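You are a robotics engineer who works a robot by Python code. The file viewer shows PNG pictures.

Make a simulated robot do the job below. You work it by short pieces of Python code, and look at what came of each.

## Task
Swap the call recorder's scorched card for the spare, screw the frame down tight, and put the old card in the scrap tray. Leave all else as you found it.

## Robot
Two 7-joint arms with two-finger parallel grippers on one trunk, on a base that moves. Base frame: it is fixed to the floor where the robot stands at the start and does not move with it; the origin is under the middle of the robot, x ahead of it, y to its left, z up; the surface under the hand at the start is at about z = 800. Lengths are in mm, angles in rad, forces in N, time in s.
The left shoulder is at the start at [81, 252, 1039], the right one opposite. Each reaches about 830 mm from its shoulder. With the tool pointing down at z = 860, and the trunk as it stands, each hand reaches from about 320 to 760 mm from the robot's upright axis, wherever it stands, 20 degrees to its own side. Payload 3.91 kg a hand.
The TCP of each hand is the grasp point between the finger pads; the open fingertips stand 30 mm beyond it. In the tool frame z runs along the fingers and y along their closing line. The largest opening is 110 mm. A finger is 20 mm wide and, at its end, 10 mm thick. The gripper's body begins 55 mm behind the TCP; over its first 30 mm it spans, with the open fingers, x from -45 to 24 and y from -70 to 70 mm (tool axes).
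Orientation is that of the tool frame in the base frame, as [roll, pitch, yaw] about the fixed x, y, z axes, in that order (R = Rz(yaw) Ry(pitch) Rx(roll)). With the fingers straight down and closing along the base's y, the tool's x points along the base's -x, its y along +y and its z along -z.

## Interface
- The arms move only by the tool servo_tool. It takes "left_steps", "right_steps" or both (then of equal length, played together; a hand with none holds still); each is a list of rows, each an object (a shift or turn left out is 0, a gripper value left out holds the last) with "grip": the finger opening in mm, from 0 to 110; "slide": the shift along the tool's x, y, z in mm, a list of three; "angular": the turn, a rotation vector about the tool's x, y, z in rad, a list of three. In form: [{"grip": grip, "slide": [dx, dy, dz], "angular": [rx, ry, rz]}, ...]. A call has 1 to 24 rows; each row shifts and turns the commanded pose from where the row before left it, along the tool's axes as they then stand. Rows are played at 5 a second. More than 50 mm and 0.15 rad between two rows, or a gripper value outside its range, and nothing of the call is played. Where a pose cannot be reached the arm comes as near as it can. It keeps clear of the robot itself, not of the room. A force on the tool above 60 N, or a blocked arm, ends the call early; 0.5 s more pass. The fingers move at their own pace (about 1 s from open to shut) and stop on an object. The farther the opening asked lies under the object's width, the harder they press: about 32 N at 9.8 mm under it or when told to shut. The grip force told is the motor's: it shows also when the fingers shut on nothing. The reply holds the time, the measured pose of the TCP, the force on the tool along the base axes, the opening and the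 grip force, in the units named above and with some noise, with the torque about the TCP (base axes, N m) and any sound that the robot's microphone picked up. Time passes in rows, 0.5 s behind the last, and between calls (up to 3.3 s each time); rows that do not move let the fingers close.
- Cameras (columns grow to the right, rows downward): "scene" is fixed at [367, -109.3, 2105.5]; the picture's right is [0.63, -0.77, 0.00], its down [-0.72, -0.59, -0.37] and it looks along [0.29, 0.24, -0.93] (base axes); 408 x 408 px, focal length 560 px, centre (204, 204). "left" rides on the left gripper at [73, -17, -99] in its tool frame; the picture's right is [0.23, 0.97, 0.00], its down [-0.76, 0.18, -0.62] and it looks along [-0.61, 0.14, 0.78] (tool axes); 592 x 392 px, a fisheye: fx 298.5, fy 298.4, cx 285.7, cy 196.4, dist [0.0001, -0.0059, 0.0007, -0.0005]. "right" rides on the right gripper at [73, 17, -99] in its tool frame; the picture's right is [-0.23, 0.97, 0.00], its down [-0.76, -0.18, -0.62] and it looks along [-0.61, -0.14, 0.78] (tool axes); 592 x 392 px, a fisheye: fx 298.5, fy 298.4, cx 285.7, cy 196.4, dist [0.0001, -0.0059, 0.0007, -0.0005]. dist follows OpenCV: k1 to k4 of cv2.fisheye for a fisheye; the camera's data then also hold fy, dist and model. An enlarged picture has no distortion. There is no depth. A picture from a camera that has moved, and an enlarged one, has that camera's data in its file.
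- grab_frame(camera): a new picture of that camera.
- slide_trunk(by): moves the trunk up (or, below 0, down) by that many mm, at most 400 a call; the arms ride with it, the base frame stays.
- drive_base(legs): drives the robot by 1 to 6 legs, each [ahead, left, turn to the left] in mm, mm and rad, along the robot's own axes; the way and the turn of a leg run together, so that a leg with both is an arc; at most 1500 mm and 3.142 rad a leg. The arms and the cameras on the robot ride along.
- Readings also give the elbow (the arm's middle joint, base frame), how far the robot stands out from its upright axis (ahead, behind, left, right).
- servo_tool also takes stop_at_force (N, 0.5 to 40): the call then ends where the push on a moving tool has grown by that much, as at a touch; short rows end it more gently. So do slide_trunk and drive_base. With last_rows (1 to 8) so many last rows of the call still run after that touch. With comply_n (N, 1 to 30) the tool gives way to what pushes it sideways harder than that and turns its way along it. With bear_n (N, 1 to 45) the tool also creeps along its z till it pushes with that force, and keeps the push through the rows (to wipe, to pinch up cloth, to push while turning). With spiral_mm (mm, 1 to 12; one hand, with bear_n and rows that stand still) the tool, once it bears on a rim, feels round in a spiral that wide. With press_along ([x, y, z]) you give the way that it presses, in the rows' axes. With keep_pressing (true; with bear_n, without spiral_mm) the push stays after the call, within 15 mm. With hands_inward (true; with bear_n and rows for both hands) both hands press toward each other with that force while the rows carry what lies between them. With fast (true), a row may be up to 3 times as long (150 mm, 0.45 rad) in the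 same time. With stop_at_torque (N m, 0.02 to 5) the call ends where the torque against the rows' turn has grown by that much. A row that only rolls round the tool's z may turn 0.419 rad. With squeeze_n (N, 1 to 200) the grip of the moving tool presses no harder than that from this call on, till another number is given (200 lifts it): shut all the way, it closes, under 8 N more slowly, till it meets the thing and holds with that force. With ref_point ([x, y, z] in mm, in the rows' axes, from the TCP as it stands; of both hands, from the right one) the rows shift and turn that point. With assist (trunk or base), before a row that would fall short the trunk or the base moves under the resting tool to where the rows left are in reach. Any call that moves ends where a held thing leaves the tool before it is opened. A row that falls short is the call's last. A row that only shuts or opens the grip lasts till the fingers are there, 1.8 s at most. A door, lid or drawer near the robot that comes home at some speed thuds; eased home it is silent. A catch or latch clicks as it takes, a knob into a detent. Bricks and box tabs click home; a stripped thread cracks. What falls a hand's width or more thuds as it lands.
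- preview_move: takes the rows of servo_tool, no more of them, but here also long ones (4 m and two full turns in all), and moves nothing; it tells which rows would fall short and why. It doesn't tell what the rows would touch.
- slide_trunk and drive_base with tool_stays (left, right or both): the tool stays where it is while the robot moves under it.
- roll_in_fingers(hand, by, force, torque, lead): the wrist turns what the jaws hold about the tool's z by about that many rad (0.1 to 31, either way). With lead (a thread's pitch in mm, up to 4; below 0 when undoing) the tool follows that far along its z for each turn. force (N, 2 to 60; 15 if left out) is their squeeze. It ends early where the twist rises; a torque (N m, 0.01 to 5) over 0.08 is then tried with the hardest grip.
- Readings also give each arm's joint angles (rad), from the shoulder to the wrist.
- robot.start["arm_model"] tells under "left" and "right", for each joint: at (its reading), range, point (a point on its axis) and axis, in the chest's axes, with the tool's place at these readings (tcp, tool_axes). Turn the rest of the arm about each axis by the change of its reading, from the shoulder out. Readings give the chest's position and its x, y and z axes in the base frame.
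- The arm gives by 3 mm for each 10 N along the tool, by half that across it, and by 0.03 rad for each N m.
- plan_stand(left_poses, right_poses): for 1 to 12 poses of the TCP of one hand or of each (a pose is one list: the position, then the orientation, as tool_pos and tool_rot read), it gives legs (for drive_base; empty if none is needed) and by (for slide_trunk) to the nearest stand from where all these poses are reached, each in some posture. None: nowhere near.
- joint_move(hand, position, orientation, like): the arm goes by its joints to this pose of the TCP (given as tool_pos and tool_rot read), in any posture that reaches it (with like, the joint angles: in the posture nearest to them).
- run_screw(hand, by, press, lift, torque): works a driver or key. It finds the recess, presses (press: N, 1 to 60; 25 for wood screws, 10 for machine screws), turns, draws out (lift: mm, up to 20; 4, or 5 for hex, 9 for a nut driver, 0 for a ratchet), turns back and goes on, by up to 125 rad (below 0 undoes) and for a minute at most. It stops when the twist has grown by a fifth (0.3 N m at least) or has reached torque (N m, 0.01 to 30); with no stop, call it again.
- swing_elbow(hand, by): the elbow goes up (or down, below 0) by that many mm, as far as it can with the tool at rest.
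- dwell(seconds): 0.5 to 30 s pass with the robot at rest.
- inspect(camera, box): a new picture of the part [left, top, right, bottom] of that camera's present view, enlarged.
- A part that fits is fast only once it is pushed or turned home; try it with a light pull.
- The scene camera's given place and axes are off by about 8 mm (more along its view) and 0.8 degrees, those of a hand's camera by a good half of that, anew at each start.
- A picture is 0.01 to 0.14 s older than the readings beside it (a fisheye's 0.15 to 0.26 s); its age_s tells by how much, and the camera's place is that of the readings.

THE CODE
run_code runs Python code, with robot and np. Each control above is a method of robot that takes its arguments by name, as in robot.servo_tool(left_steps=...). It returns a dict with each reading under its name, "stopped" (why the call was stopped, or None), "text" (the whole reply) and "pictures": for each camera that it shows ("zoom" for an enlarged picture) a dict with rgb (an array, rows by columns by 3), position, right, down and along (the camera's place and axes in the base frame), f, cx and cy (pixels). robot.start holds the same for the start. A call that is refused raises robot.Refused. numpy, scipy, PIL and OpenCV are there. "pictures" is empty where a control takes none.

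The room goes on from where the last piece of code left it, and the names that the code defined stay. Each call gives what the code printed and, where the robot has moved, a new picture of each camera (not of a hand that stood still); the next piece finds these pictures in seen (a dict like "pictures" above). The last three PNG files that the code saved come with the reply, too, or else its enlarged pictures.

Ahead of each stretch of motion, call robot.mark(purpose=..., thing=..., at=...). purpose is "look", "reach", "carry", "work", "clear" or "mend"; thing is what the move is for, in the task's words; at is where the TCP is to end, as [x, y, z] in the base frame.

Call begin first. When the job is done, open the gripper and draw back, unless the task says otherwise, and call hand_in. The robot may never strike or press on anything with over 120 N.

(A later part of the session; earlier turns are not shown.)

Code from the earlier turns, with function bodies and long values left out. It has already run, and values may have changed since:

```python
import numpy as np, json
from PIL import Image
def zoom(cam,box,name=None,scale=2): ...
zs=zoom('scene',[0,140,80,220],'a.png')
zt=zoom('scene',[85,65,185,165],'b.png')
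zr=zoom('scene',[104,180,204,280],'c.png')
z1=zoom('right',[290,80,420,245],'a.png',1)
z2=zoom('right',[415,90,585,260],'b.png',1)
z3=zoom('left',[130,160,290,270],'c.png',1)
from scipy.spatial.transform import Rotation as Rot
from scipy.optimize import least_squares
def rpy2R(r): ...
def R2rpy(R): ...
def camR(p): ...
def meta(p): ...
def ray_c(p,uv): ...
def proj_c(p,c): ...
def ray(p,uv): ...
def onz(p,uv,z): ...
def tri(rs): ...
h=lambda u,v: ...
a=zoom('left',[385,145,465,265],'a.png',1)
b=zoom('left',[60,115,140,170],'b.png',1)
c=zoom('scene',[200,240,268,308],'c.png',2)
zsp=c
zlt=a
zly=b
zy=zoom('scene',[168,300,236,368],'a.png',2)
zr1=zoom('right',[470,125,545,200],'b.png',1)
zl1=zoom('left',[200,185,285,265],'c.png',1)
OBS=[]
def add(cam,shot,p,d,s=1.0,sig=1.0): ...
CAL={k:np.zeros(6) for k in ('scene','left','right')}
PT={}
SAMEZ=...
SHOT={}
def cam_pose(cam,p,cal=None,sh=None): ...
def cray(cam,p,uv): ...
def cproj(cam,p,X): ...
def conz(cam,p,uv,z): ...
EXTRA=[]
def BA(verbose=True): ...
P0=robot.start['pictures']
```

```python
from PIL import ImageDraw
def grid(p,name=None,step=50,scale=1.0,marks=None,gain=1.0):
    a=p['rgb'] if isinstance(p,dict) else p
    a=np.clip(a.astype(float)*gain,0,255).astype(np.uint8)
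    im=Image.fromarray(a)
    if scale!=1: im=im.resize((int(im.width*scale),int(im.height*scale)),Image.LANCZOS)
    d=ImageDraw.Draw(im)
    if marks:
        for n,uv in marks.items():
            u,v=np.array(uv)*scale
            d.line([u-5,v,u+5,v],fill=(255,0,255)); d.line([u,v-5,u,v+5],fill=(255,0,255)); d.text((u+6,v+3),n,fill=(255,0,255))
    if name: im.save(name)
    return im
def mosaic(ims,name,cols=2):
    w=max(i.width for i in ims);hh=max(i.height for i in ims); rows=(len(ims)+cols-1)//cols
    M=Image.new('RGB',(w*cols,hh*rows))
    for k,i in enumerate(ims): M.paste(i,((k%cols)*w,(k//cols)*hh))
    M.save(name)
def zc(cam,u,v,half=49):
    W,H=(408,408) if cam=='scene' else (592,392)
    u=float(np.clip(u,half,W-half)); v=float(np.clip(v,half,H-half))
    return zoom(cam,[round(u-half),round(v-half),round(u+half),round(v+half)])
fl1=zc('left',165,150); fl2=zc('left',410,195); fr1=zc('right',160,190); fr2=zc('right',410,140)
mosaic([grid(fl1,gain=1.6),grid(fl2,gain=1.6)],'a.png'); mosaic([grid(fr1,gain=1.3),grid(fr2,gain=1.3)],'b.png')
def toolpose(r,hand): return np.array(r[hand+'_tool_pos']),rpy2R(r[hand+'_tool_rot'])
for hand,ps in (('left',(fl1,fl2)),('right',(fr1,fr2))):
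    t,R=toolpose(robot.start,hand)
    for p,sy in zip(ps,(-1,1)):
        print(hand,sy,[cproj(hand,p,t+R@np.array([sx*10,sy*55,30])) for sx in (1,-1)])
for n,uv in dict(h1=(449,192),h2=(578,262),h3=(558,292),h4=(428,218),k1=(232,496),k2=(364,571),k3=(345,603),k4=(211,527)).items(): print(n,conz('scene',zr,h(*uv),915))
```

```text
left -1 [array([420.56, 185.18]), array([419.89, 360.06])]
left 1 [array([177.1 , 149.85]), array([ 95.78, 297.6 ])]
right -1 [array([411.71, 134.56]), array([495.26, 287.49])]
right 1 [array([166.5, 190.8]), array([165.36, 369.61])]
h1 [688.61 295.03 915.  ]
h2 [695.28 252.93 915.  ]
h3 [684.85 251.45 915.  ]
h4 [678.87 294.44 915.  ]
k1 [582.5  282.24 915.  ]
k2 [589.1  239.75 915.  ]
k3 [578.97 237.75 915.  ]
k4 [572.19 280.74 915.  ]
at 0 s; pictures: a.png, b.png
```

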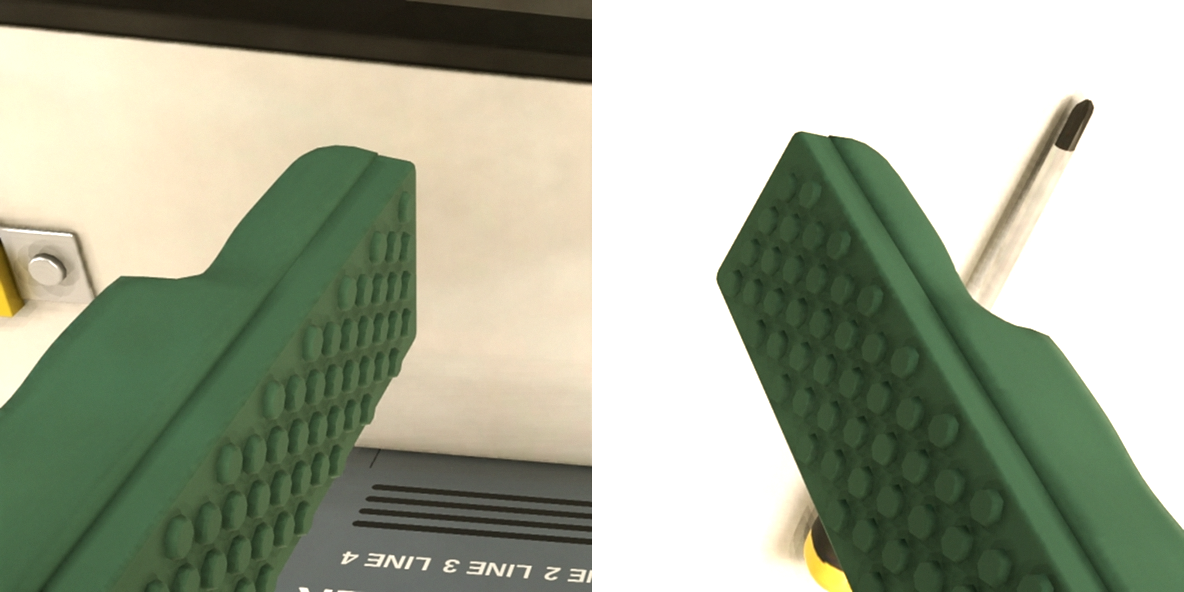

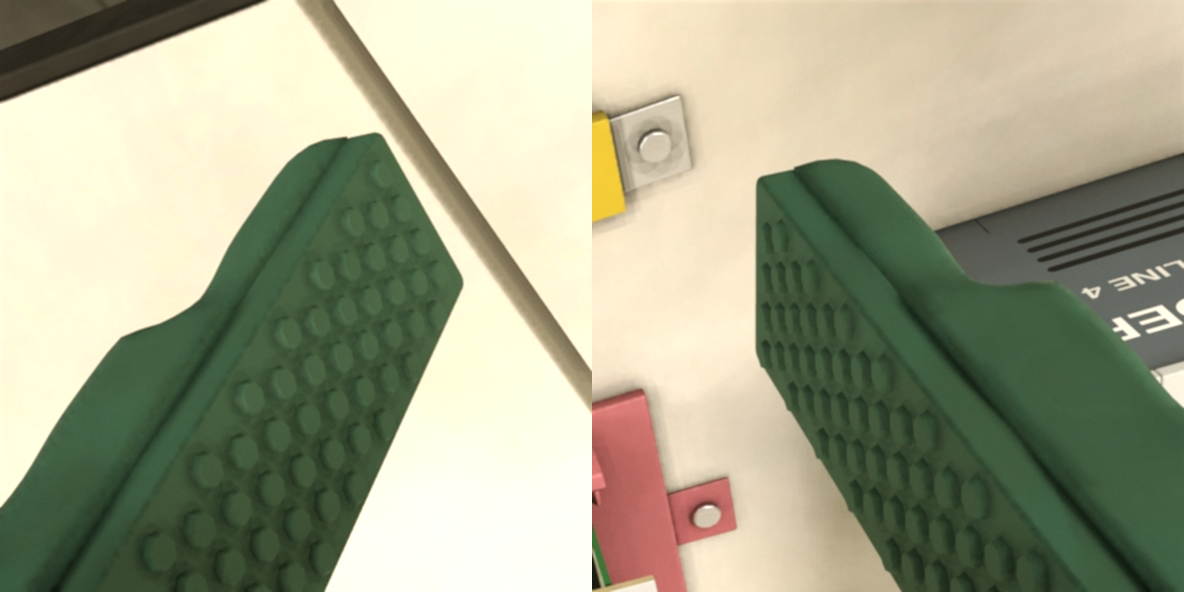

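```python
FING=[]
def addfing(hand,r,p,d,open_=110,sig=1.5):
    t,R=toolpose(r,hand)
    for (sx,sy),uv in d.items(): FING.append((hand,t,R,meta(p),sx,sy,open_,np.array(uv,float),sig))
addfing('left',robot.start,fl1,{(1,-1):(416,163),(-1,-1):(416,338)})
addfing('left',robot.start,fl2,{(1,1):(205,130),(-1,1):(124,279)})
addfing('right',robot.start,fr1,{(1,-1):(381,133),(-1,-1):(464,283)})
addfing('right',robot.start,fr2,{(1,1):(165,177),(-1,1):(163,358)})
def fing_res(cal,P):
    out=[]
    for hand,t,R,p,sx,sy,op,uv,sig in FING:
        X=t+R@np.array([sx*10,sy*(op/2+0.3),30]); o,Rc=cam_pose(hand,p,cal[hand])
        out.append((proj_c(p,Rc.T@(X-o))-uv)/(sig*2))
    return np.concatenate(out)
EXTRA[:]=[fing_res]
BA()
print(fing_res(CAL,None))
AM=robot.start['arm_model']
def fk(hand,q,full=False):
    m=AM[hand]; R=np.eye(3); t=np.zeros(3); pts=[];axs=[]
    for i in range(7):
        a=np.array(m['axis'][i],float); a/=np.linalg.norm(a); p=np.array(m['point'][i],float)
        pts.append(R@p+t); axs.append(R@a)
        Ri=Rot.from_rotvec(a*(q[i]-m['at'][i])).as_matrix()
        t=t+R@(p-Ri@p); R=R@Ri
    T=R@np.array(m['tcp'])+t; RT=R@np.array(m['tool_axes']).T
    return (T,RT,np.array(pts),np.array(axs)) if full else (T,RT)
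def chest(r): return np.array(r['chest position']),np.array(r['chest axes']).T
cp,cR=chest(robot.start)
for hd in ('left','right'):
    T,RT,pts,_=fk(hd,robot.start[hd+'_joint angles'],True); print(cp+cR@T,R2rpy(cR@RT)); print(pts@cR.T+cp)
```

```text
cost 25.05664001028731 n 60
scene [-1.55 -8.02  8.8  13.48 -2.14  8.77] +- [4.47 6.02 3.34 4.94 3.36 2.79]
left [-2.76 -1.95  1.77  2.59 -4.59  5.43] +- [0.52 0.58 0.41 3.67 2.97 2.09]
right [ 2.83  1.35  4.24 -2.06  2.18  1.58] +- [0.53 0.53 0.4  3.44 3.13 1.91]
FL [687.51 359.18 901.65] [1.99 1.15 1.72]
FR [708.57 188.65 901.64] [1.93 0.96 1.72]
NL [560.92 343.3  901.61] [1.51 0.84 1.71]
NR [581.93 173.48 901.64] [1.51 0.72 1.72]
dband [460.82 621.98 806.  ] [2.05 3.49 4.78]
dot1 [601.85 307.43 897.62] [1.59 0.85 1.71]
dot2 [605.68 277.82 897.6 ] [1.62 0.9  1.72]
dot4 [612.86 218.21 897.59] [1.6  0.79 1.72]
holeFR [688.87 198.47 901.64] [1.87 0.92 1.72]
holeNL [581.31 334.09 901.67] [1.58 0.84 1.71]
sL [626.19 339.69 905.06] [1.77 1.13 1.96]
sR [644.06 193.13 905.06] [1.73 0.86 1.97]
spFL [726.44  87.69 884.24] [1.96 1.1  1.79]
spFR [729.3   62.09 884.24] [1.98 1.12 1.79]
spNL [629.3   75.6  884.26] [1.63 0.88 1.79]
spNR [632.14  50.16 884.2 ] [1.66 0.91 1.79]
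spbL [674.68 111.96 801.06] [1.91 1.06 2.14]
spbR [684.77  28.46 801.06] [1.97 1.13 2.14]
spdot [652.2   65.6  884.27] [1.72 0.93 1.79]
tabL [573.14 354.81 860.  ] [630.52  83.68 707.11]
tabR [635.23 159.06 860.  ] [148.77 148.44 707.11]
wFL [665.43 331.05 901.64] [1.88 1.09 1.72]
wFR [680.13 210.75 901.64] [1.84 0.91 1.72]
wNL [589.87 321.84 901.63] [1.6  0.82 1.71]
wNR [604.31 201.77 901.64] [1.59 0.76 1.72]
yFL [550.8   89.15 805.21] [1.45 0.83 2.15]
yFR [559.22  20.36 805.22] [1.51 0.95 2.16]
yL [538.12  70.87 805.24] [1.4  0.83 2.15]
yNR [529.85  16.23 805.17] [1.43 0.94 2.15]
yR [542.56  35.14 805.25] [1.43 0.89 2.15]
ybL [534.29  99.82 801.04] [1.38 0.81 2.13]
ybR [545.96   6.11 801.07] [1.45 0.96 2.14]
outl right r0 spNR [0.2  3.22]
[ 0.15 -1.26  0.25  0.85  0.34 -0.31 -0.97  0.87 -0.54 -1.09  1.18  0.98 -0.4  -0.42  0.08  0.59]
[ 356.7   335.7  1087.46] [3.14 0.   3.14]
[[  80.26  181.7  1038.63]
 [  80.26  251.7  1038.63]
 [  85.33  337.56 1089.34]
 [ 122.73  528.67 1220.59]
 [ 207.07  479.07 1252.21]
 [ 356.71  335.53 1277.45]
 [ 356.66  335.58 1222.48]]
[ 431.52   -6.96 1105.5 ] [3.14 0.   3.14]
[[  80.26 -182.3  1038.63]
 [  80.26 -252.3  1038.63]
 [ 173.38 -268.79 1070.46]
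 [ 391.43 -279.99 1157.18]
 [ 423.25 -196.39 1207.84]
 [ 431.49   -6.97 1295.55]
 [ 431.51   -6.99 1240.52]]
at 0 s; pictures: none, as the robot has not moved
```

```python
PSI=0.1235
def Rz(a): return Rot.from_rotvec([0,0,a]).as_matrix()
def Ry(a): return Rot.from_rotvec([0,a,0]).as_matrix()
def Rx(a): return Rot.from_rotvec([a,0,0]).as_matrix()
RD=np.diag([-1.,1,-1])
def down(yaw=PSI,pitch=0): return Rz(yaw)@Ry(-pitch)@RD   # pitch>0: fingers swing forward
def ik(hand,T,RT,q0,cpos,cRot,it=80,wn=0.02):
    lo,hi=np.array(AM[hand]['range']).T; q=np.array(q0,float); mid=(lo+hi)/2; hw=(hi-lo)/2
    Tc=cRot.T@(T-cpos); Rc=cRot.T@RT
    for k in range(it):
        t,R,pts,axs=fk(hand,q,True)
        e=np.r_[(Tc-t)/300,Rot.from_matrix(Rc@R.T).as_rotvec()]
        J=np.vstack([np.cross(axs,t-pts).T/300,axs.T])
        u=(q-mid)/hw; W=1/(1+8*u**8)
        Jp=(W[:,None]*J.T)@np.linalg.inv(J@(W[:,None]*J.T)+1e-4*np.eye(6))
        dq=Jp@e+(np.eye(7)-Jp@J)@(-wn*u**3*(k<it-8))
        dq*=min(1,0.25/np.abs(dq).max()); q=np.clip(q+dq,lo,hi)
    t,R=fk(hand,q)
    return q,np.linalg.norm(Tc-t),np.linalg.norm(Rot.from_matrix(Rc@R.T).as_rotvec()),np.minimum(q-lo,hi-q).min()
Lk=dict(drv=([560,640,825],down(0.2)),ho=([560,380,1060],down(-0.9,np.pi/2)),sL=([626,340,935],down()),yL=([538,71,835],down()),sR=([644,193,935],down()),yR=([543,35,835],down()),
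 frame=([582,260,935],down(PSI-np.pi/2)),fdesk=([560,480,835],down(PSI-np.pi/2)),card=([637,251,930],down()),cardup=([637,251,1040],down()),tray=([830,540,860],down(PSI,0.5)),spare=([679,69,920],down()))
Rk=dict(ho=([560,380,1110],down(0.67)),sL=([626,340,1075],down(0.67)),sR=([644,193,1075],down(0.67)),park=([520,-120,1100],down(0.3)))
print(robot.plan_stand(left_poses=[list(t)+list(R2rpy(R)) for t,R in Lk.values()],right_poses=[list(t)+list(R2rpy(R)) for t,R in Rk.values()]))
for bx,by,bh in [(80,230,0.12),(130,220,0.12),(130,260,0.0)]:
    print('---',bx,by,bh)
    c=np.array([bx,by,0])+Rz(bh)@cp; cr=Rz(bh)@cR
    for hd,K in (('left',Lk),('right',Rk)):
        q=robot.start[hd+'_joint angles']
        for n,(t,R) in K.items():
            q,e,er,m=ik(hd,np.array(t,float),R,q,c,cr); print(hd,n,q,round(e,1),round(er,3),round(m,2))
```

```text
solution.py:74: UserWarning: Gimbal lock detected. Setting third angle to zero since it is not possible to uniquely determine all angles.
{'stopped': None, 'text': 'legs: None\nby: None', 'legs': None, 'by': None, 'pictures': {}}
--- 80 230 0.12
left drv [-0.47  2.23  0.79  1.75  1.83 -1.17  0.74] 0.0 0.0 0.34
left ho [-0.78  2.06  1.42  2.31 -0.13 -0.2   1.79] 0.0 0.0 0.21
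left sL [-0.8   2.57  1.57  1.51  1.74 -1.63  1.21] 128.6 0.269 0.0
left yL [-1.02  2.57  1.57  1.74  1.54 -1.58  1.96] 364.9 0.789 0.0
left sR [-0.8   2.57  1.57  1.43  1.75 -1.59  1.43] 284.9 0.573 0.0
left yR [-1.02  2.57  1.57  1.72  1.54 -1.58  2.01] 405.3 0.867 0.0
left frame [-0.78  2.57  1.57  1.64  1.77 -1.59 -0.11] 175.3 0.39 0.0
left fdesk [-0.71  2.45  1.18  1.86  1.71 -1.31 -0.46] 0.0 0.0 0.12
left card [-0.81  2.57  1.57  1.46  1.74 -1.61  1.35] 223.8 0.456 0.0
left cardup [-0.6   2.57  1.57  1.34  1.94 -1.69  1.28] 231.2 0.482 0.0
left tray [-1.    2.57  1.56  0.93  1.29 -1.13  0.61] 130.9 0.189 0.0
left spare [-0.84  2.57  1.57  1.34  1.71 -1.57  1.59] 429.9 0.824 0.0
right ho [ 2.7  -0.16 -1.53  0.94 -1.1   1.84 -2.52] 0.0 0.0 0.17
right sL [ 2.61 -0.09 -1.59  0.89 -1.18  1.81 -2.67] 0.0 0.0 0.2
right sR [ 2.61  0.34 -1.59  1.29 -1.19  1.81 -2.7 ] 0.0 0.0 0.19
right park [ 2.97  1.23 -1.75  1.87 -1.11  2.01 -2.6 ] 10.1 0.035 0.0
--- 130 220 0.12
left drv [-0.31  2.12  0.63  1.93  1.78 -1.14  0.79] 0.0 0.0 0.44
left ho [-0.67  1.94  1.31  2.47 -0.17 -0.24  1.85] 0.0 0.0 0.04
left sL [-0.78  2.57  1.57  1.7   1.77 -1.62  1.31] 80.1 0.185 0.0
left yL [-1.02  2.57  1.57  1.87  1.53 -1.58  2.08] 336.8 0.779 0.0
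left sR [-0.78  2.57  1.57  1.58  1.77 -1.58  1.53] 240.3 0.517 0.0
left yR [-1.02  2.57  1.57  1.84  1.53 -1.58  2.13] 377.2 0.859 0.0
left frame [-0.76  2.57  1.57  1.81  1.8  -1.57 -0.  ] 136.5 0.333 0.0
left fdesk [-0.63  2.35  1.09  2.06  1.7  -1.26 -0.37] 0.0 0.0 0.21
left card [-0.79  2.57  1.57  1.63  1.76 -1.59  1.45] 177.7 0.391 0.0
left cardup [-0.56  2.57  1.57  1.5   1.98 -1.66  1.36] 183.6 0.413 0.0
left tray [-0.95  2.57  1.47  1.2   1.29 -1.12  0.75] 22.8 0.035 0.0
left spare [-0.82  2.57  1.57  1.47  1.73 -1.55  1.68] 386.9 0.778 0.0
right ho [ 2.71 -0.15 -1.47  1.11 -1.08  1.82 -2.34] 0.0 0.0 0.19
right sL [ 2.63 -0.04 -1.55  1.12 -1.14  1.78 -2.49] 0.0 0.0 0.23
right sR [ 2.63  0.39 -1.55  1.5  -1.14  1.8  -2.53] 0.0 0.0 0.21
right park [ 2.97  1.3  -1.65  2.03 -1.01  2.01 -2.45] 17.8 0.075 0.0
--- 130 260 0.0
left drv [-0.13  2.01  0.45  2.09  1.72 -1.15  0.94] 0.0 0.0 0.42
left ho [-0.42  1.91  1.06  2.51 -0.19 -0.43  1.91] 39.1 0.079 0.0
left sL [-0.77  2.57  1.56  1.76  1.77 -1.62  1.43] 52.1 0.125 0.0
left yL [-1.02  2.57  1.57  1.83  1.53 -1.58  2.12] 332.0 0.749 0.0
left sR [-0.79  2.57  1.57  1.57  1.77 -1.59  1.6 ] 221.2 0.475 0.0
left yR [-1.02  2.57  1.57  1.79  1.54 -1.58  2.16] 373.1 0.826 0.0
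left frame [-0.75  2.57  1.57  1.83  1.8  -1.58  0.1 ] 120.4 0.298 0.0
left fdesk [-0.57  2.29  1.04  2.17  1.68 -1.25 -0.22] 0.0 0.0 0.28
left card [-0.79  2.57  1.57  1.64  1.76 -1.6   1.54] 155.1 0.344 0.0
left cardup [-0.56  2.57  1.57  1.52  1.98 -1.68  1.46] 162.4 0.369 0.0
left tray [-0.78  2.48  1.19  1.39  1.37 -1.03  0.95] 0.0 0.0 0.09
left spare [-0.83  2.57  1.57  1.42  1.72 -1.57  1.71] 372.8 0.737 0.0
right ho [ 2.71 -0.17 -1.44  1.12 -1.08  1.82 -2.42] 0.0 0.0 0.19
right sL [ 2.63 -0.09 -1.52  1.09 -1.15  1.78 -2.57] 0.0 0.0 0.22
right sR [ 2.61  0.32 -1.53  1.43 -1.16  1.8  -2.65] 0.0 0.0 0.2
right park [ 2.97  1.21 -1.74  1.91 -1.07  2.01 -2.65] 5.4 0.019 0.0
at 0 s; pictures: scene
```

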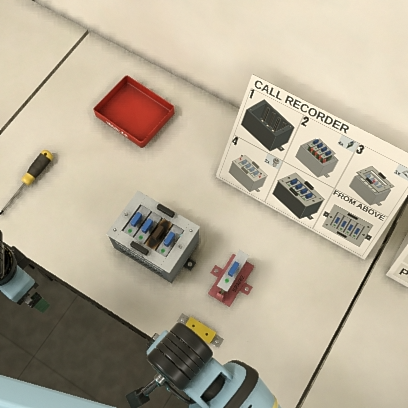

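```python
import warnings; warnings.filterwarnings('ignore')
def test(bx,by,bh,dz=0):
    print('---',bx,by,bh)
    c=np.array([bx,by,dz])+Rz(bh)@cp; cr=Rz(bh)@cR
    for hd,K,q in (('left',Lk,[2.0,1.0,-1.2,1.8,2.0,-1.2,0.8]),('right',Rk,robot.start['right_joint angles'])):
        for n,(t,R) in K.items():
            q,e,er,m=ik(hd,np.array(t,float),R,q,c,cr); el=c+cr@fk(hd,q,True)[2][3]; print(hd,n,q,round(e,1),round(er,3),round(m,2),el.round())
for b in [(130,180,0.12),(130,220,0.0)]: test(*b)
def ps(L,Rr):
    kw={}
    if L: kw['left_poses']=[list(map(float,Lk[k][0]))+list(R2rpy(Lk[k][1])) for k in L]
    if Rr: kw['right_poses']=[list(map(float,Rk[k][0]))+list(R2rpy(Rk[k][1])) for k in Rr]
    return robot.plan_stand(**kw)['text']
print(ps(['drv','sL','yL','sR','yR','frame','fdesk','card','cardup','spare'],['sL','sR']))
print(ps(['drv','sL','yL','sR','yR','frame','fdesk','card','cardup','spare','tray'],[]))
print(ps([],['sL','sR','ho']))
```

```text
--- 130 180 0.12
left drv [ 1.98  1.24 -1.42  1.86  1.51 -1.57  0.69] 0.0 0.0 0.44 [ 275.  759. 1019.]
left ho [ 1.8   1.31 -1.1   2.44  1.09 -0.17  0.52] 0.0 0.0 0.07 [ 249.  765. 1013.]
left sL [ 2.36  0.48 -1.58  1.71  1.76 -1.63  1.24] 0.0 0.0 0.37 [ 465.  602. 1101.]
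left yL [ 2.17 -0.22 -1.62  1.48  1.59 -1.52  1.69] 0.0 0.0 0.19 [ 508.  378. 1041.]
left sR [ 2.37  0.06 -1.58  1.38  1.77 -1.61  1.32] 0.0 0.0 0.4 [ 505.  468. 1107.]
left yR [ 2.15 -0.33 -1.61  1.31  1.57 -1.54  1.65] 0.0 0.0 0.07 [ 499.  340. 1035.]
left frame [ 2.38  0.32 -1.56  1.78  1.79 -1.6  -0.1 ] 0.0 0.0 0.41 [ 486.  553. 1109.]
left fdesk [ 2.14  0.96 -1.6   2.06  1.55 -1.54 -0.47] 0.0 0.0 0.46 [ 364.  718. 1035.]
left card [ 2.36  0.23 -1.59  1.54  1.77 -1.6   1.31] 0.0 0.0 0.41 [ 496.  525. 1105.]
left cardup [ 2.57  0.19 -1.56  1.39  1.95 -1.73  1.23] 0.0 0.0 0.28 [ 478.  509. 1171.]
left tray [ 2.07  0.59 -1.45  1.17  1.19 -1.19  0.62] 0.0 0.0 0.81 [ 450.  635. 1017.]
left spare [ 2.31 -0.4  -1.56  0.65  1.7  -1.65  1.1 ] 22.7 0.037 0.0 [ 487.  318. 1084.]
right ho [ 2.73 -0.3  -1.49  0.88 -1.08  1.83 -2.42] 0.0 0.0 0.1 [ 482.   96. 1207.]
right sL [ 2.63 -0.19 -1.56  0.91 -1.15  1.79 -2.54] 0.0 0.0 0.21 [ 512.   64. 1186.]
right sR [ 2.63  0.27 -1.55  1.4  -1.14  1.78 -2.51] 0.0 0.0 0.22 [ 538.  -86. 1188.]
right park [ 2.96  1.22 -1.63  2.06 -0.96  2.01 -2.34] 3.2 0.017 0.0 [ 377. -348. 1140.]
--- 130 220 0.0
left drv [ 1.89  1.4  -1.35  2.03  1.51 -1.55  0.82] 0.0 0.0 0.46 [ 293.  795. 1023.]
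left ho [ 1.8   1.41 -1.09  2.51  0.48 -0.27  1.15] 28.5 0.057 0.0 [ 290.  796. 1023.]
left sL [ 2.37  0.56 -1.58  1.8   1.77 -1.63  1.38] 0.0 0.0 0.38 [ 502.  622. 1102.]
left yL [ 2.17 -0.19 -1.63  1.46  1.59 -1.52  1.77] 0.0 0.0 0.21 [ 531.  379. 1041.]
left sR [ 2.37  0.12 -1.59  1.43  1.78 -1.61  1.44] 0.0 0.0 0.4 [ 537.  482. 1108.]
left yR [ 2.15 -0.31 -1.61  1.28  1.57 -1.54  1.71] 0.0 0.0 0.09 [ 518.  342. 1036.]
left frame [ 2.38  0.37 -1.56  1.84  1.79 -1.6   0.03] 0.0 0.0 0.41 [ 524.  563. 1109.]
left fdesk [ 2.13  1.05 -1.58  2.18  1.54 -1.55 -0.32] 0.0 0.0 0.33 [ 402.  745. 1033.]
left card [ 2.36  0.3  -1.59  1.61  1.77 -1.6   1.44] 0.0 0.0 0.41 [ 531.  540. 1105.]
left cardup [ 2.57  0.26 -1.56  1.46  1.96 -1.73  1.36] 0.0 0.0 0.28 [ 512.  527. 1171.]
left tray [ 2.07  0.76 -1.47  1.38  1.15 -1.24  0.79] 0.0 0.0 0.77 [ 471.  680. 1019.]
left spare [ 2.3  -0.37 -1.54  0.7   1.67 -1.65  1.2 ] 0.0 0.0 0.03 [ 507.  323. 1081.]
right ho [ 2.73 -0.32 -1.45  0.92 -1.08  1.83 -2.48] 0.0 0.0 0.08 [ 466.  101. 1208.]
right sL [ 2.63 -0.23 -1.53  0.9  -1.16  1.8  -2.62] 0.0 0.0 0.17 [ 491.   74. 1185.]
right sR [ 2.61  0.21 -1.53  1.34 -1.16  1.79 -2.62] 0.0 0.0 0.21 [ 508.  -72. 1186.]
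right park [ 2.86  1.14 -1.6   1.95 -1.03  2.01 -2.51] 0.7 0.003 0.0 [ 337. -322. 1145.]
legs: [[300.0, 75.0, 0.0], [0.0, 0.0, 0.262]]
by: 200.0
legs: [[150.0, 75.0, 0.0], [0.0, 0.0, -0.262]]
by: 0.0
legs: [[225.0, 300.0, 0.0]]
by: 0.0
at 0 s; pictures: scene
```

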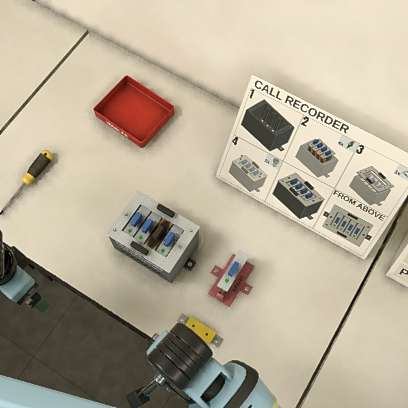

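```python
Lt=dict(drv=Lk['drv'],yR=Lk['yR'],spare=Lk['spare'],spareup=([679,69,1020],down()),tray=Lk['tray'],fdesk=Lk['fdesk'])
Rt=dict(sL=([626,340,1080],down(0.5)))
out=[]
for bx in (150,190,230):
  for by in (130,170,210):
    for bh in (-0.15,0,0.124):
        c=np.array([bx,by,0])+Rz(bh)@cp; cr=Rz(bh)@cR; ms={}
        for hd,K,q0 in (('left',Lt,[2.2,0.3,-1.5,1.5,1.7,-1.5,1.2]),('right',Rt,robot.start['right_joint angles'])):
            for n,(t,R) in K.items():
                q,e,er,m=ik(hd,np.array(t,float),R,q0,c,cr,it=30); ms[n]=round(float(m-e/100),2)
        out.append((min(ms.values()),bx,by,bh,ms))
for o in sorted(out,key=lambda o:-o[0])[:14]: print(o)
f=robot.grab_frame(camera='scene'); grid(f['pictures']['scene'],'a.png',scale=2,gain=1.5)
```

```text
(0.12, 190, 210, 0, {'drv': 0.3, 'yR': 0.12, 'spare': 0.19, 'spareup': 0.15, 'tray': 0.76, 'fdesk': 0.12, 'sL': 0.18})
(0.12, 230, 130, 0.124, {'drv': 0.44, 'yR': 0.21, 'spare': 0.31, 'spareup': 0.29, 'tray': 0.81, 'fdesk': 0.14, 'sL': 0.12})
(0.1, 190, 170, 0.124, {'drv': 0.47, 'yR': 0.1, 'spare': 0.14, 'spareup': 0.1, 'tray': 0.8, 'fdesk': 0.24, 'sL': 0.18})
(0.09, 190, 130, 0.124, {'drv': 0.49, 'yR': 0.22, 'spare': 0.27, 'spareup': 0.24, 'tray': 0.82, 'fdesk': 0.28, 'sL': 0.09})
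(0.09, 230, 170, 0.124, {'drv': 0.34, 'yR': 0.09, 'spare': 0.18, 'spareup': 0.16, 'tray': 0.77, 'fdesk': 0.1, 'sL': 0.19})
(0.06, 150, 210, 0, {'drv': 0.43, 'yR': 0.13, 'spare': 0.13, 'spareup': 0.06, 'tray': 0.79, 'fdesk': 0.26, 'sL': 0.15})
(0.06, 190, 170, 0, {'drv': 0.38, 'yR': 0.24, 'spare': 0.32, 'spareup': 0.29, 'tray': 0.79, 'fdesk': 0.14, 'sL': 0.06})
(0.02, 150, 130, 0.124, {'drv': 0.49, 'yR': 0.23, 'spare': 0.21, 'spareup': 0.15, 'tray': 0.85, 'fdesk': 0.42, 'sL': 0.02})
(0.0, 230, 170, 0, {'drv': 0.27, 'yR': 0.21, 'spare': 0.35, 'spareup': 0.3, 'tray': 0.7, 'fdesk': 0.0, 'sL': 0.09})
(-0.03, 190, 210, -0.15, {'drv': 0.22, 'yR': 0.29, 'spare': 0.41, 'spareup': 0.29, 'tray': 0.69, 'fdesk': -0.01, 'sL': -0.03})
(-0.06, 230, 210, 0, {'drv': 0.18, 'yR': 0.1, 'spare': 0.22, 'spareup': 0.2, 'tray': 0.67, 'fdesk': -0.06, 'sL': 0.19})
(-0.07, 150, 170, 0.124, {'drv': 0.48, 'yR': 0.1, 'spare': 0.06, 'spareup': -0.07, 'tray': 0.82, 'fdesk': 0.39, 'sL': 0.16})
(-0.09, 150, 170, 0, {'drv': 0.5, 'yR': 0.25, 'spare': 0.27, 'spareup': 0.23, 'tray': 0.81, 'fdesk': 0.28, 'sL': -0.09})
(-0.15, 230, 210, 0.124, {'drv': 0.26, 'yR': -0.15, 'spare': 0.05, 'spareup': 0.02, 'tray': 0.74, 'fdesk': 0.09, 'sL': 0.19})
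at 0 s; pictures: a.png
```

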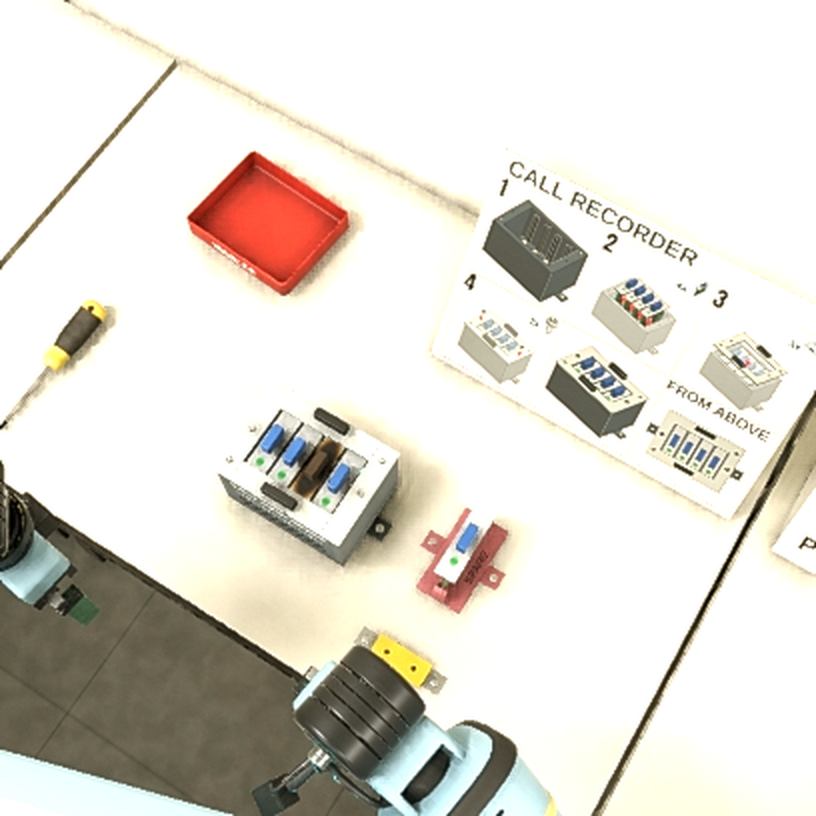

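```python
LOG=[]
def upd(r,show=True):
    global ST
    ST=r; LOG.append({k:v for k,v in r.items() if k!='pictures'})
    if show: print(r['text'])
    return r
robot.mark(purpose='reach',thing='screwdriver',at=[517,547,1087])
r=upd(robot.drive_base(legs=[[185,184,0.06]]))
```

```text
time_s: 2.4
left_tool_pos: [515.4, 549.5, 1088.4]
left_tool_rot: [3.141, 0.0, -3.075]
left_wrist_force: [0.7, 0.3, -0.3]
left_torque: [0.06, -0.02, -0.01]
left_grip_width: 110.0
left_finger_force: 0.0
left_joint angles: [0.487, 2.107, 0.635, 2.086, 2.288, -1.693, 0.764]
left_elbow: [268.0, 727.1, 1219.9]
right_tool_pos: [613.2, 212.4, 1106.2]
right_tool_rot: [3.139, 0.001, -3.074]
right_wrist_force: [0.0, -0.3, 0.8]
right_torque: [0.01, -0.01, 0.0]
right_grip_width: 110.1
right_finger_force: 0.0
right_joint angles: [2.487, 0.166, -1.176, 1.55, -1.222, 2.004, -1.614]
right_elbow: [591.7, -64.4, 1158.6]
trunk travel left (down, up): [-300.0, 214.0]
robot x, y, heading: [181.6, 189.8, 0.064]
stands out: [485.0, 316.0, 609.0, 350.0]
chest position: [245.3, 192.6, 1049.5]
chest axes: [[0.8312, 0.0554, -0.5531], [-0.066, 0.9978, 0.0007], [0.552, 0.0359, 0.8331]]
at 2 s; pictures: scene, right, left
```

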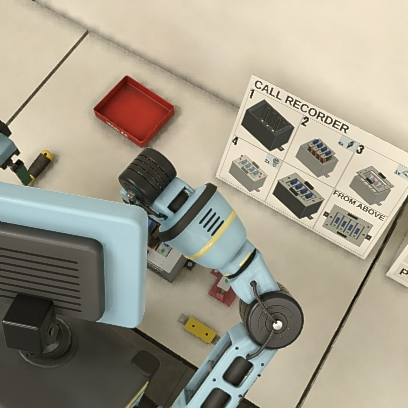

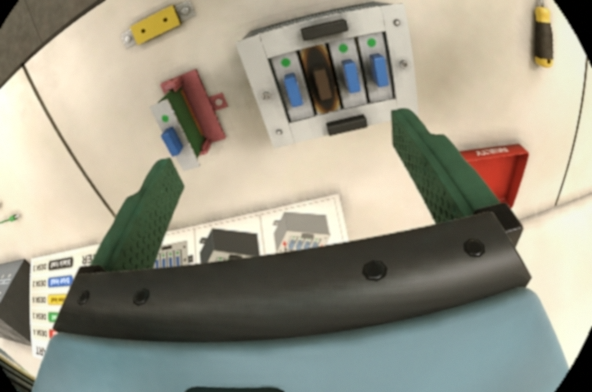

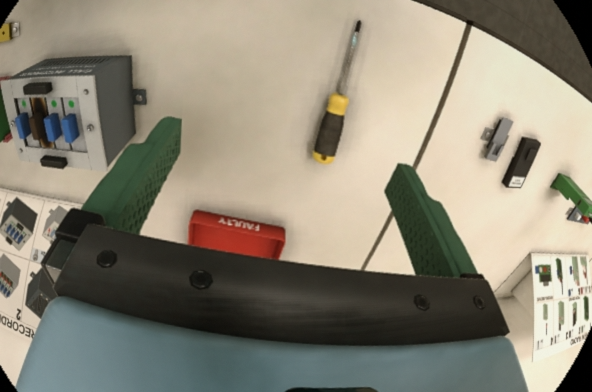

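```python
S1=ST
ra=zoom('right',[232,28,330,150],'a.png',2)
rb=zoom('right',[322,0,422,135],'b.png',2)
rc=zoom('right',[135,62,240,172],'c.png',2)
```

```text
at 2 s; pictures: a.png, b.png, c.png
```

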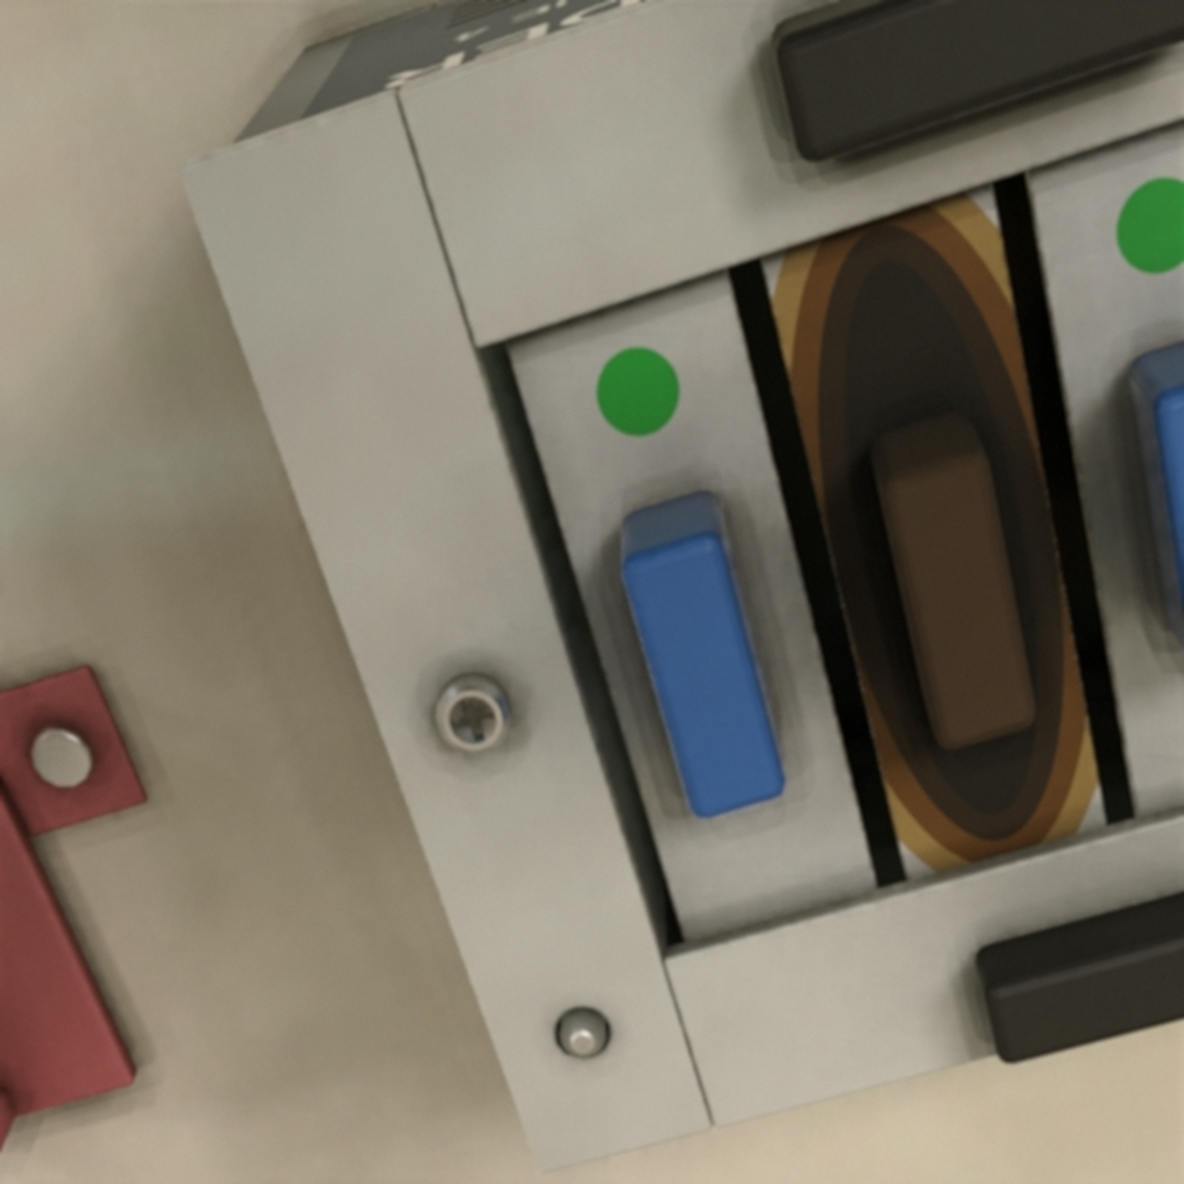

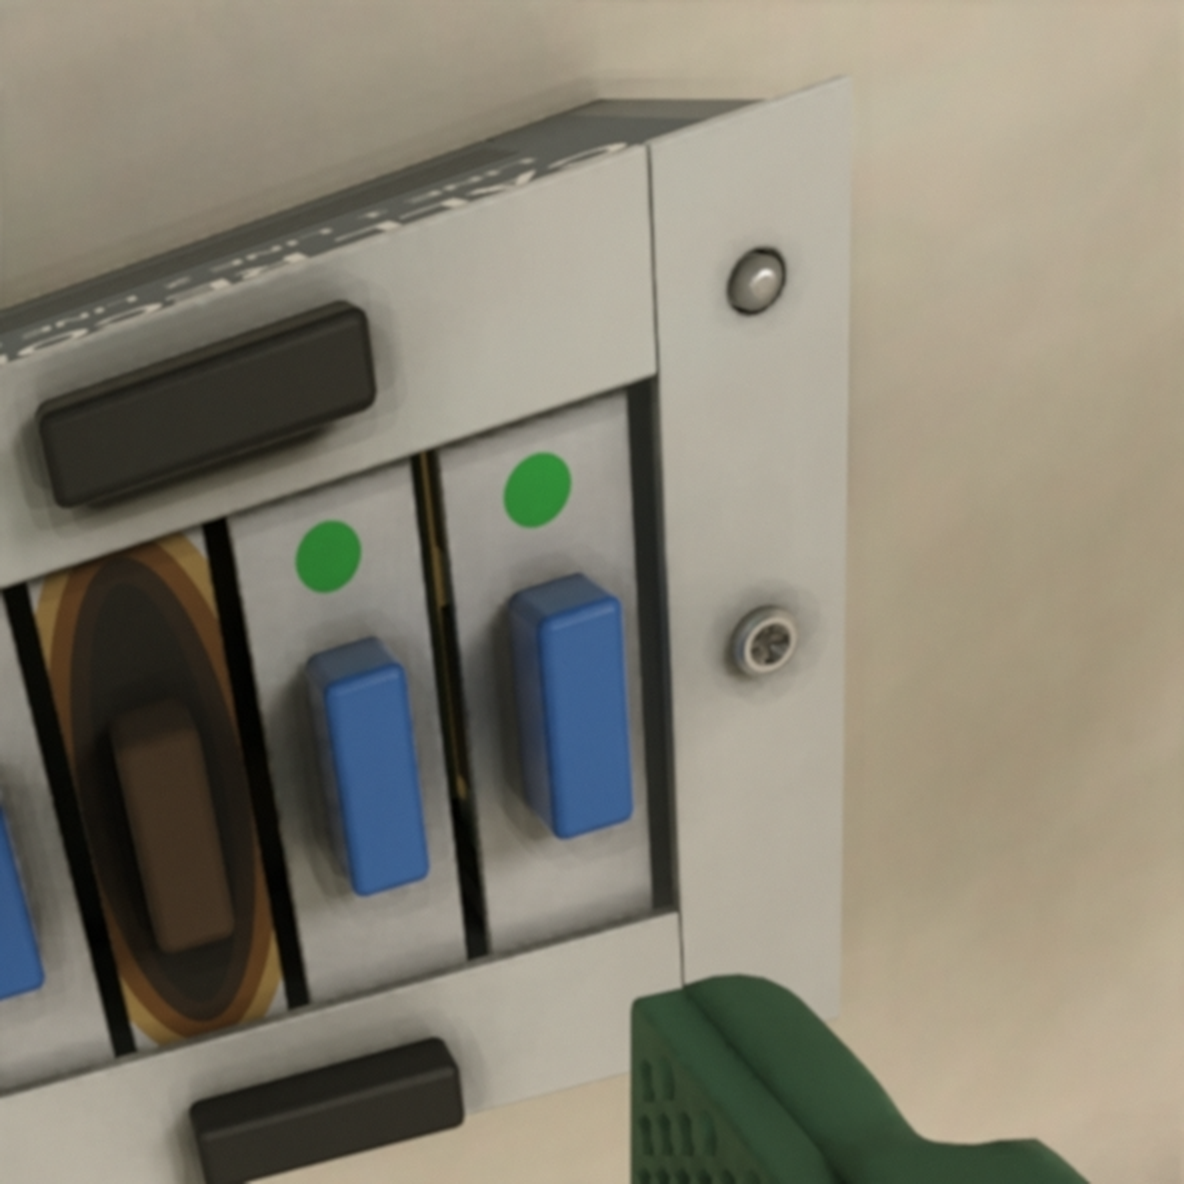

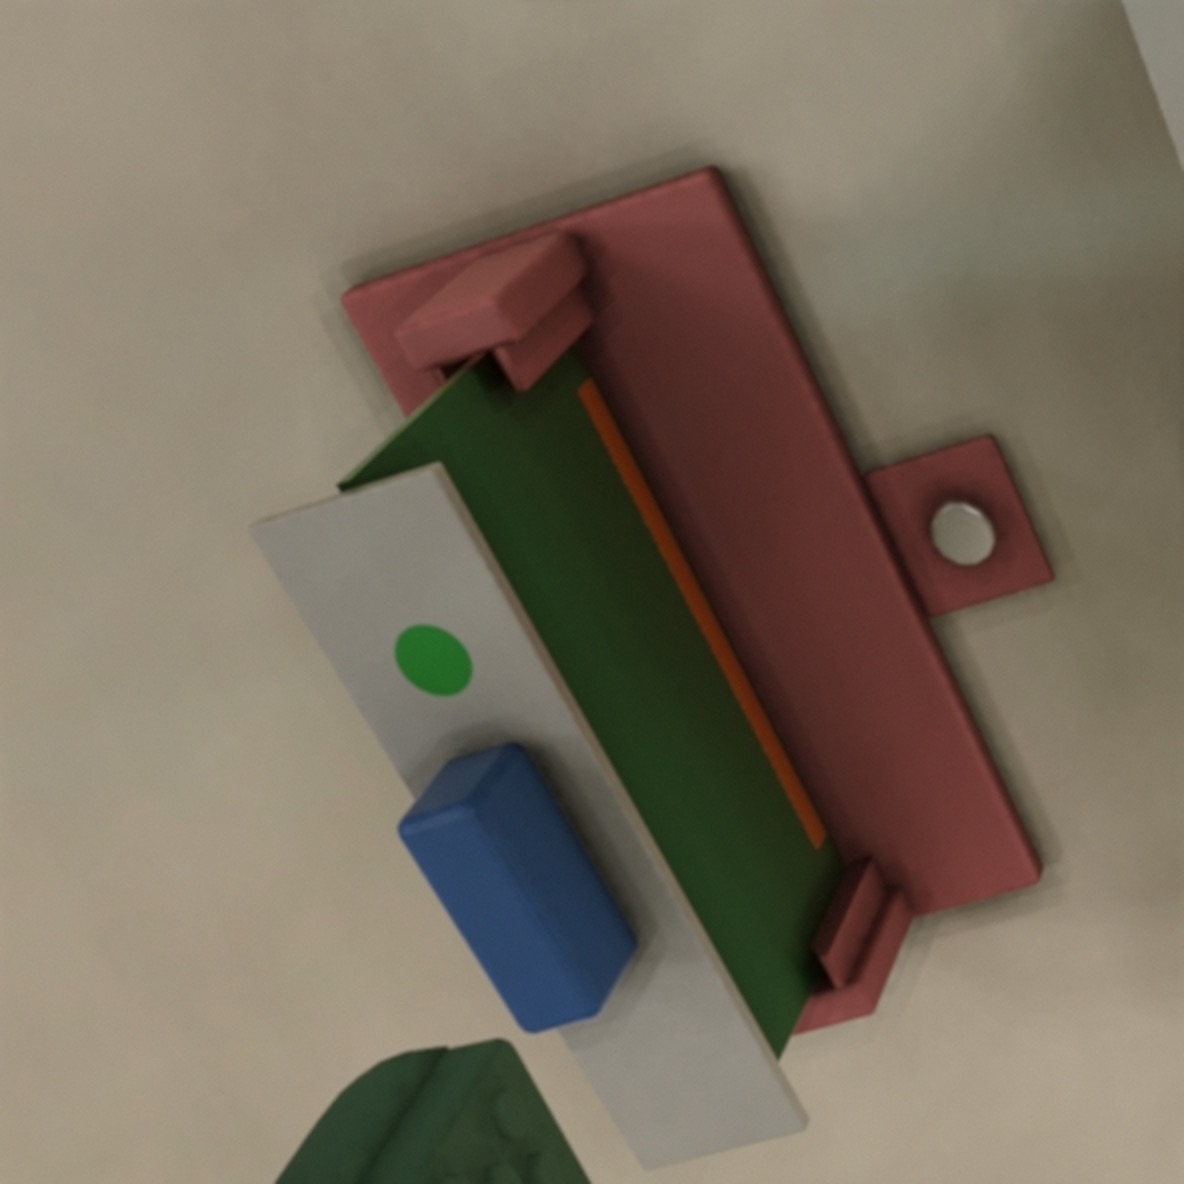

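```python
la=zoom('left',[40,50,160,175],'a.png',2)
lb=zoom('left',[285,80,380,175],'b.png',2)
lc=zoom('left',[300,10,395,105],'c.png',1)
```

```text
at 2 s; pictures: a.png, b.png, c.png
```

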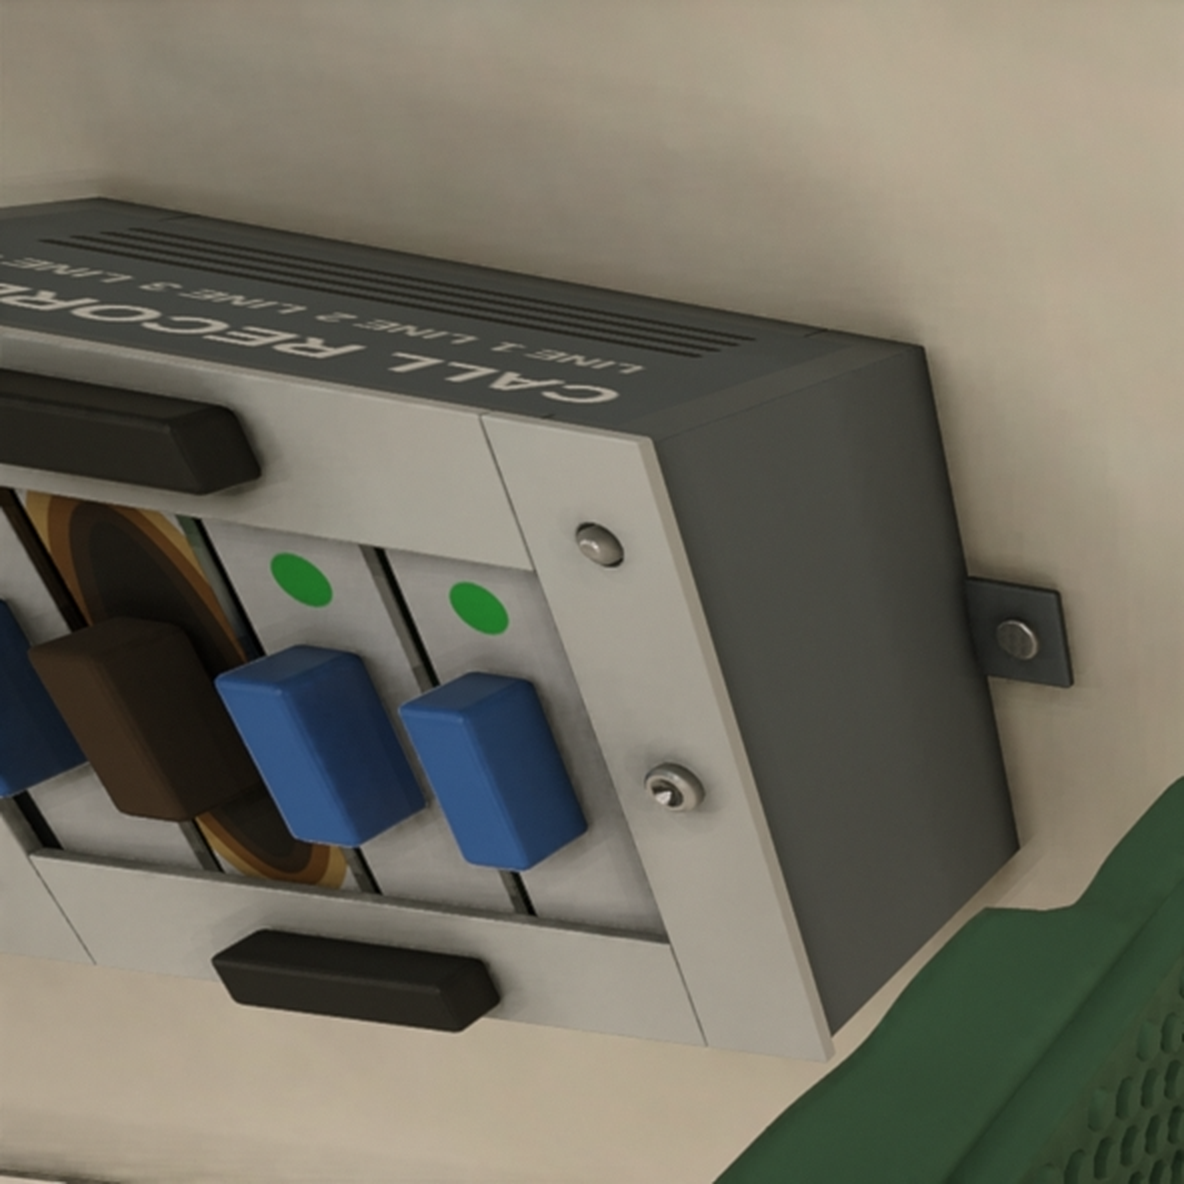

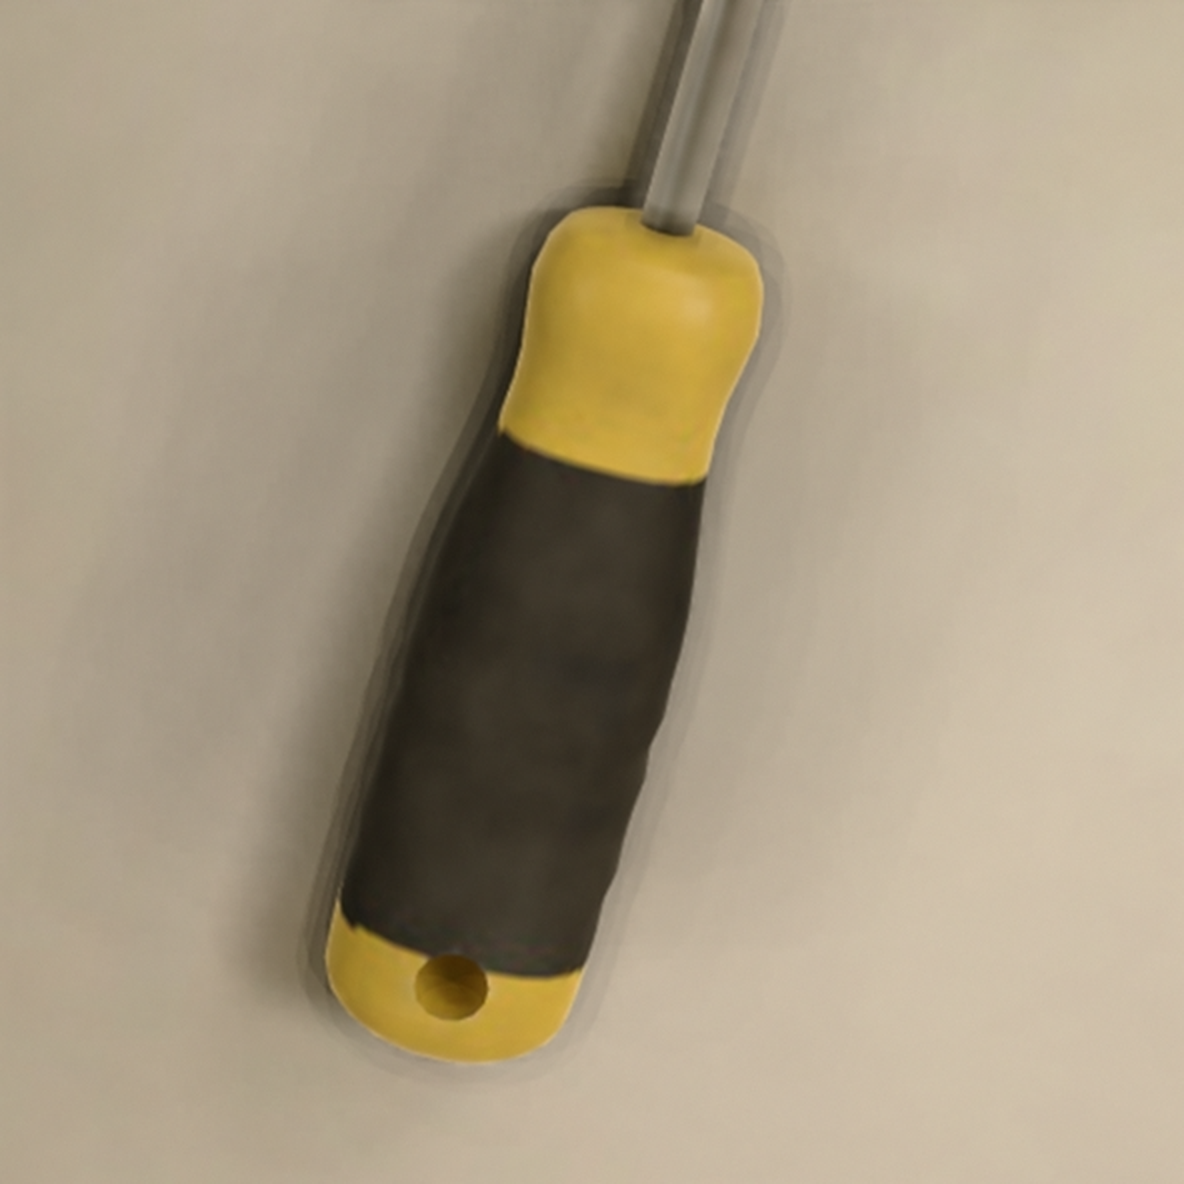

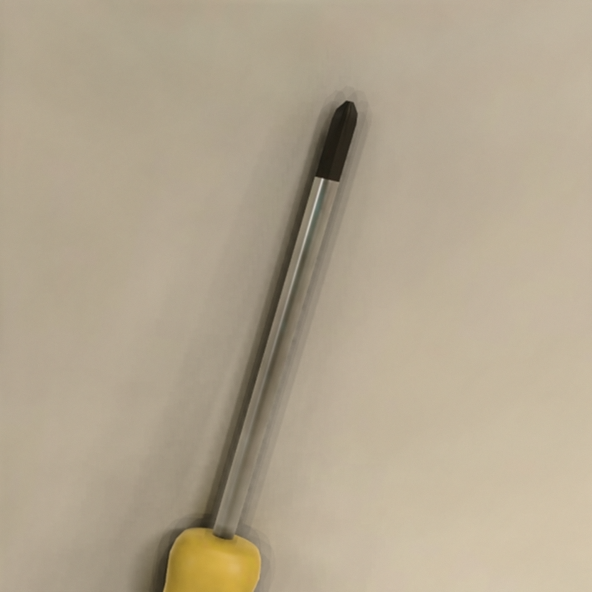

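```python
rd=zoom('right',[112,0,200,70],'a.png',1)
re_=zoom('right',[500,0,585,80],'b.png',1)
ld=zoom('left',[180,180,295,280],'c.png',1)
```

```text
at 2 s; pictures: a.png, b.png, c.png
```

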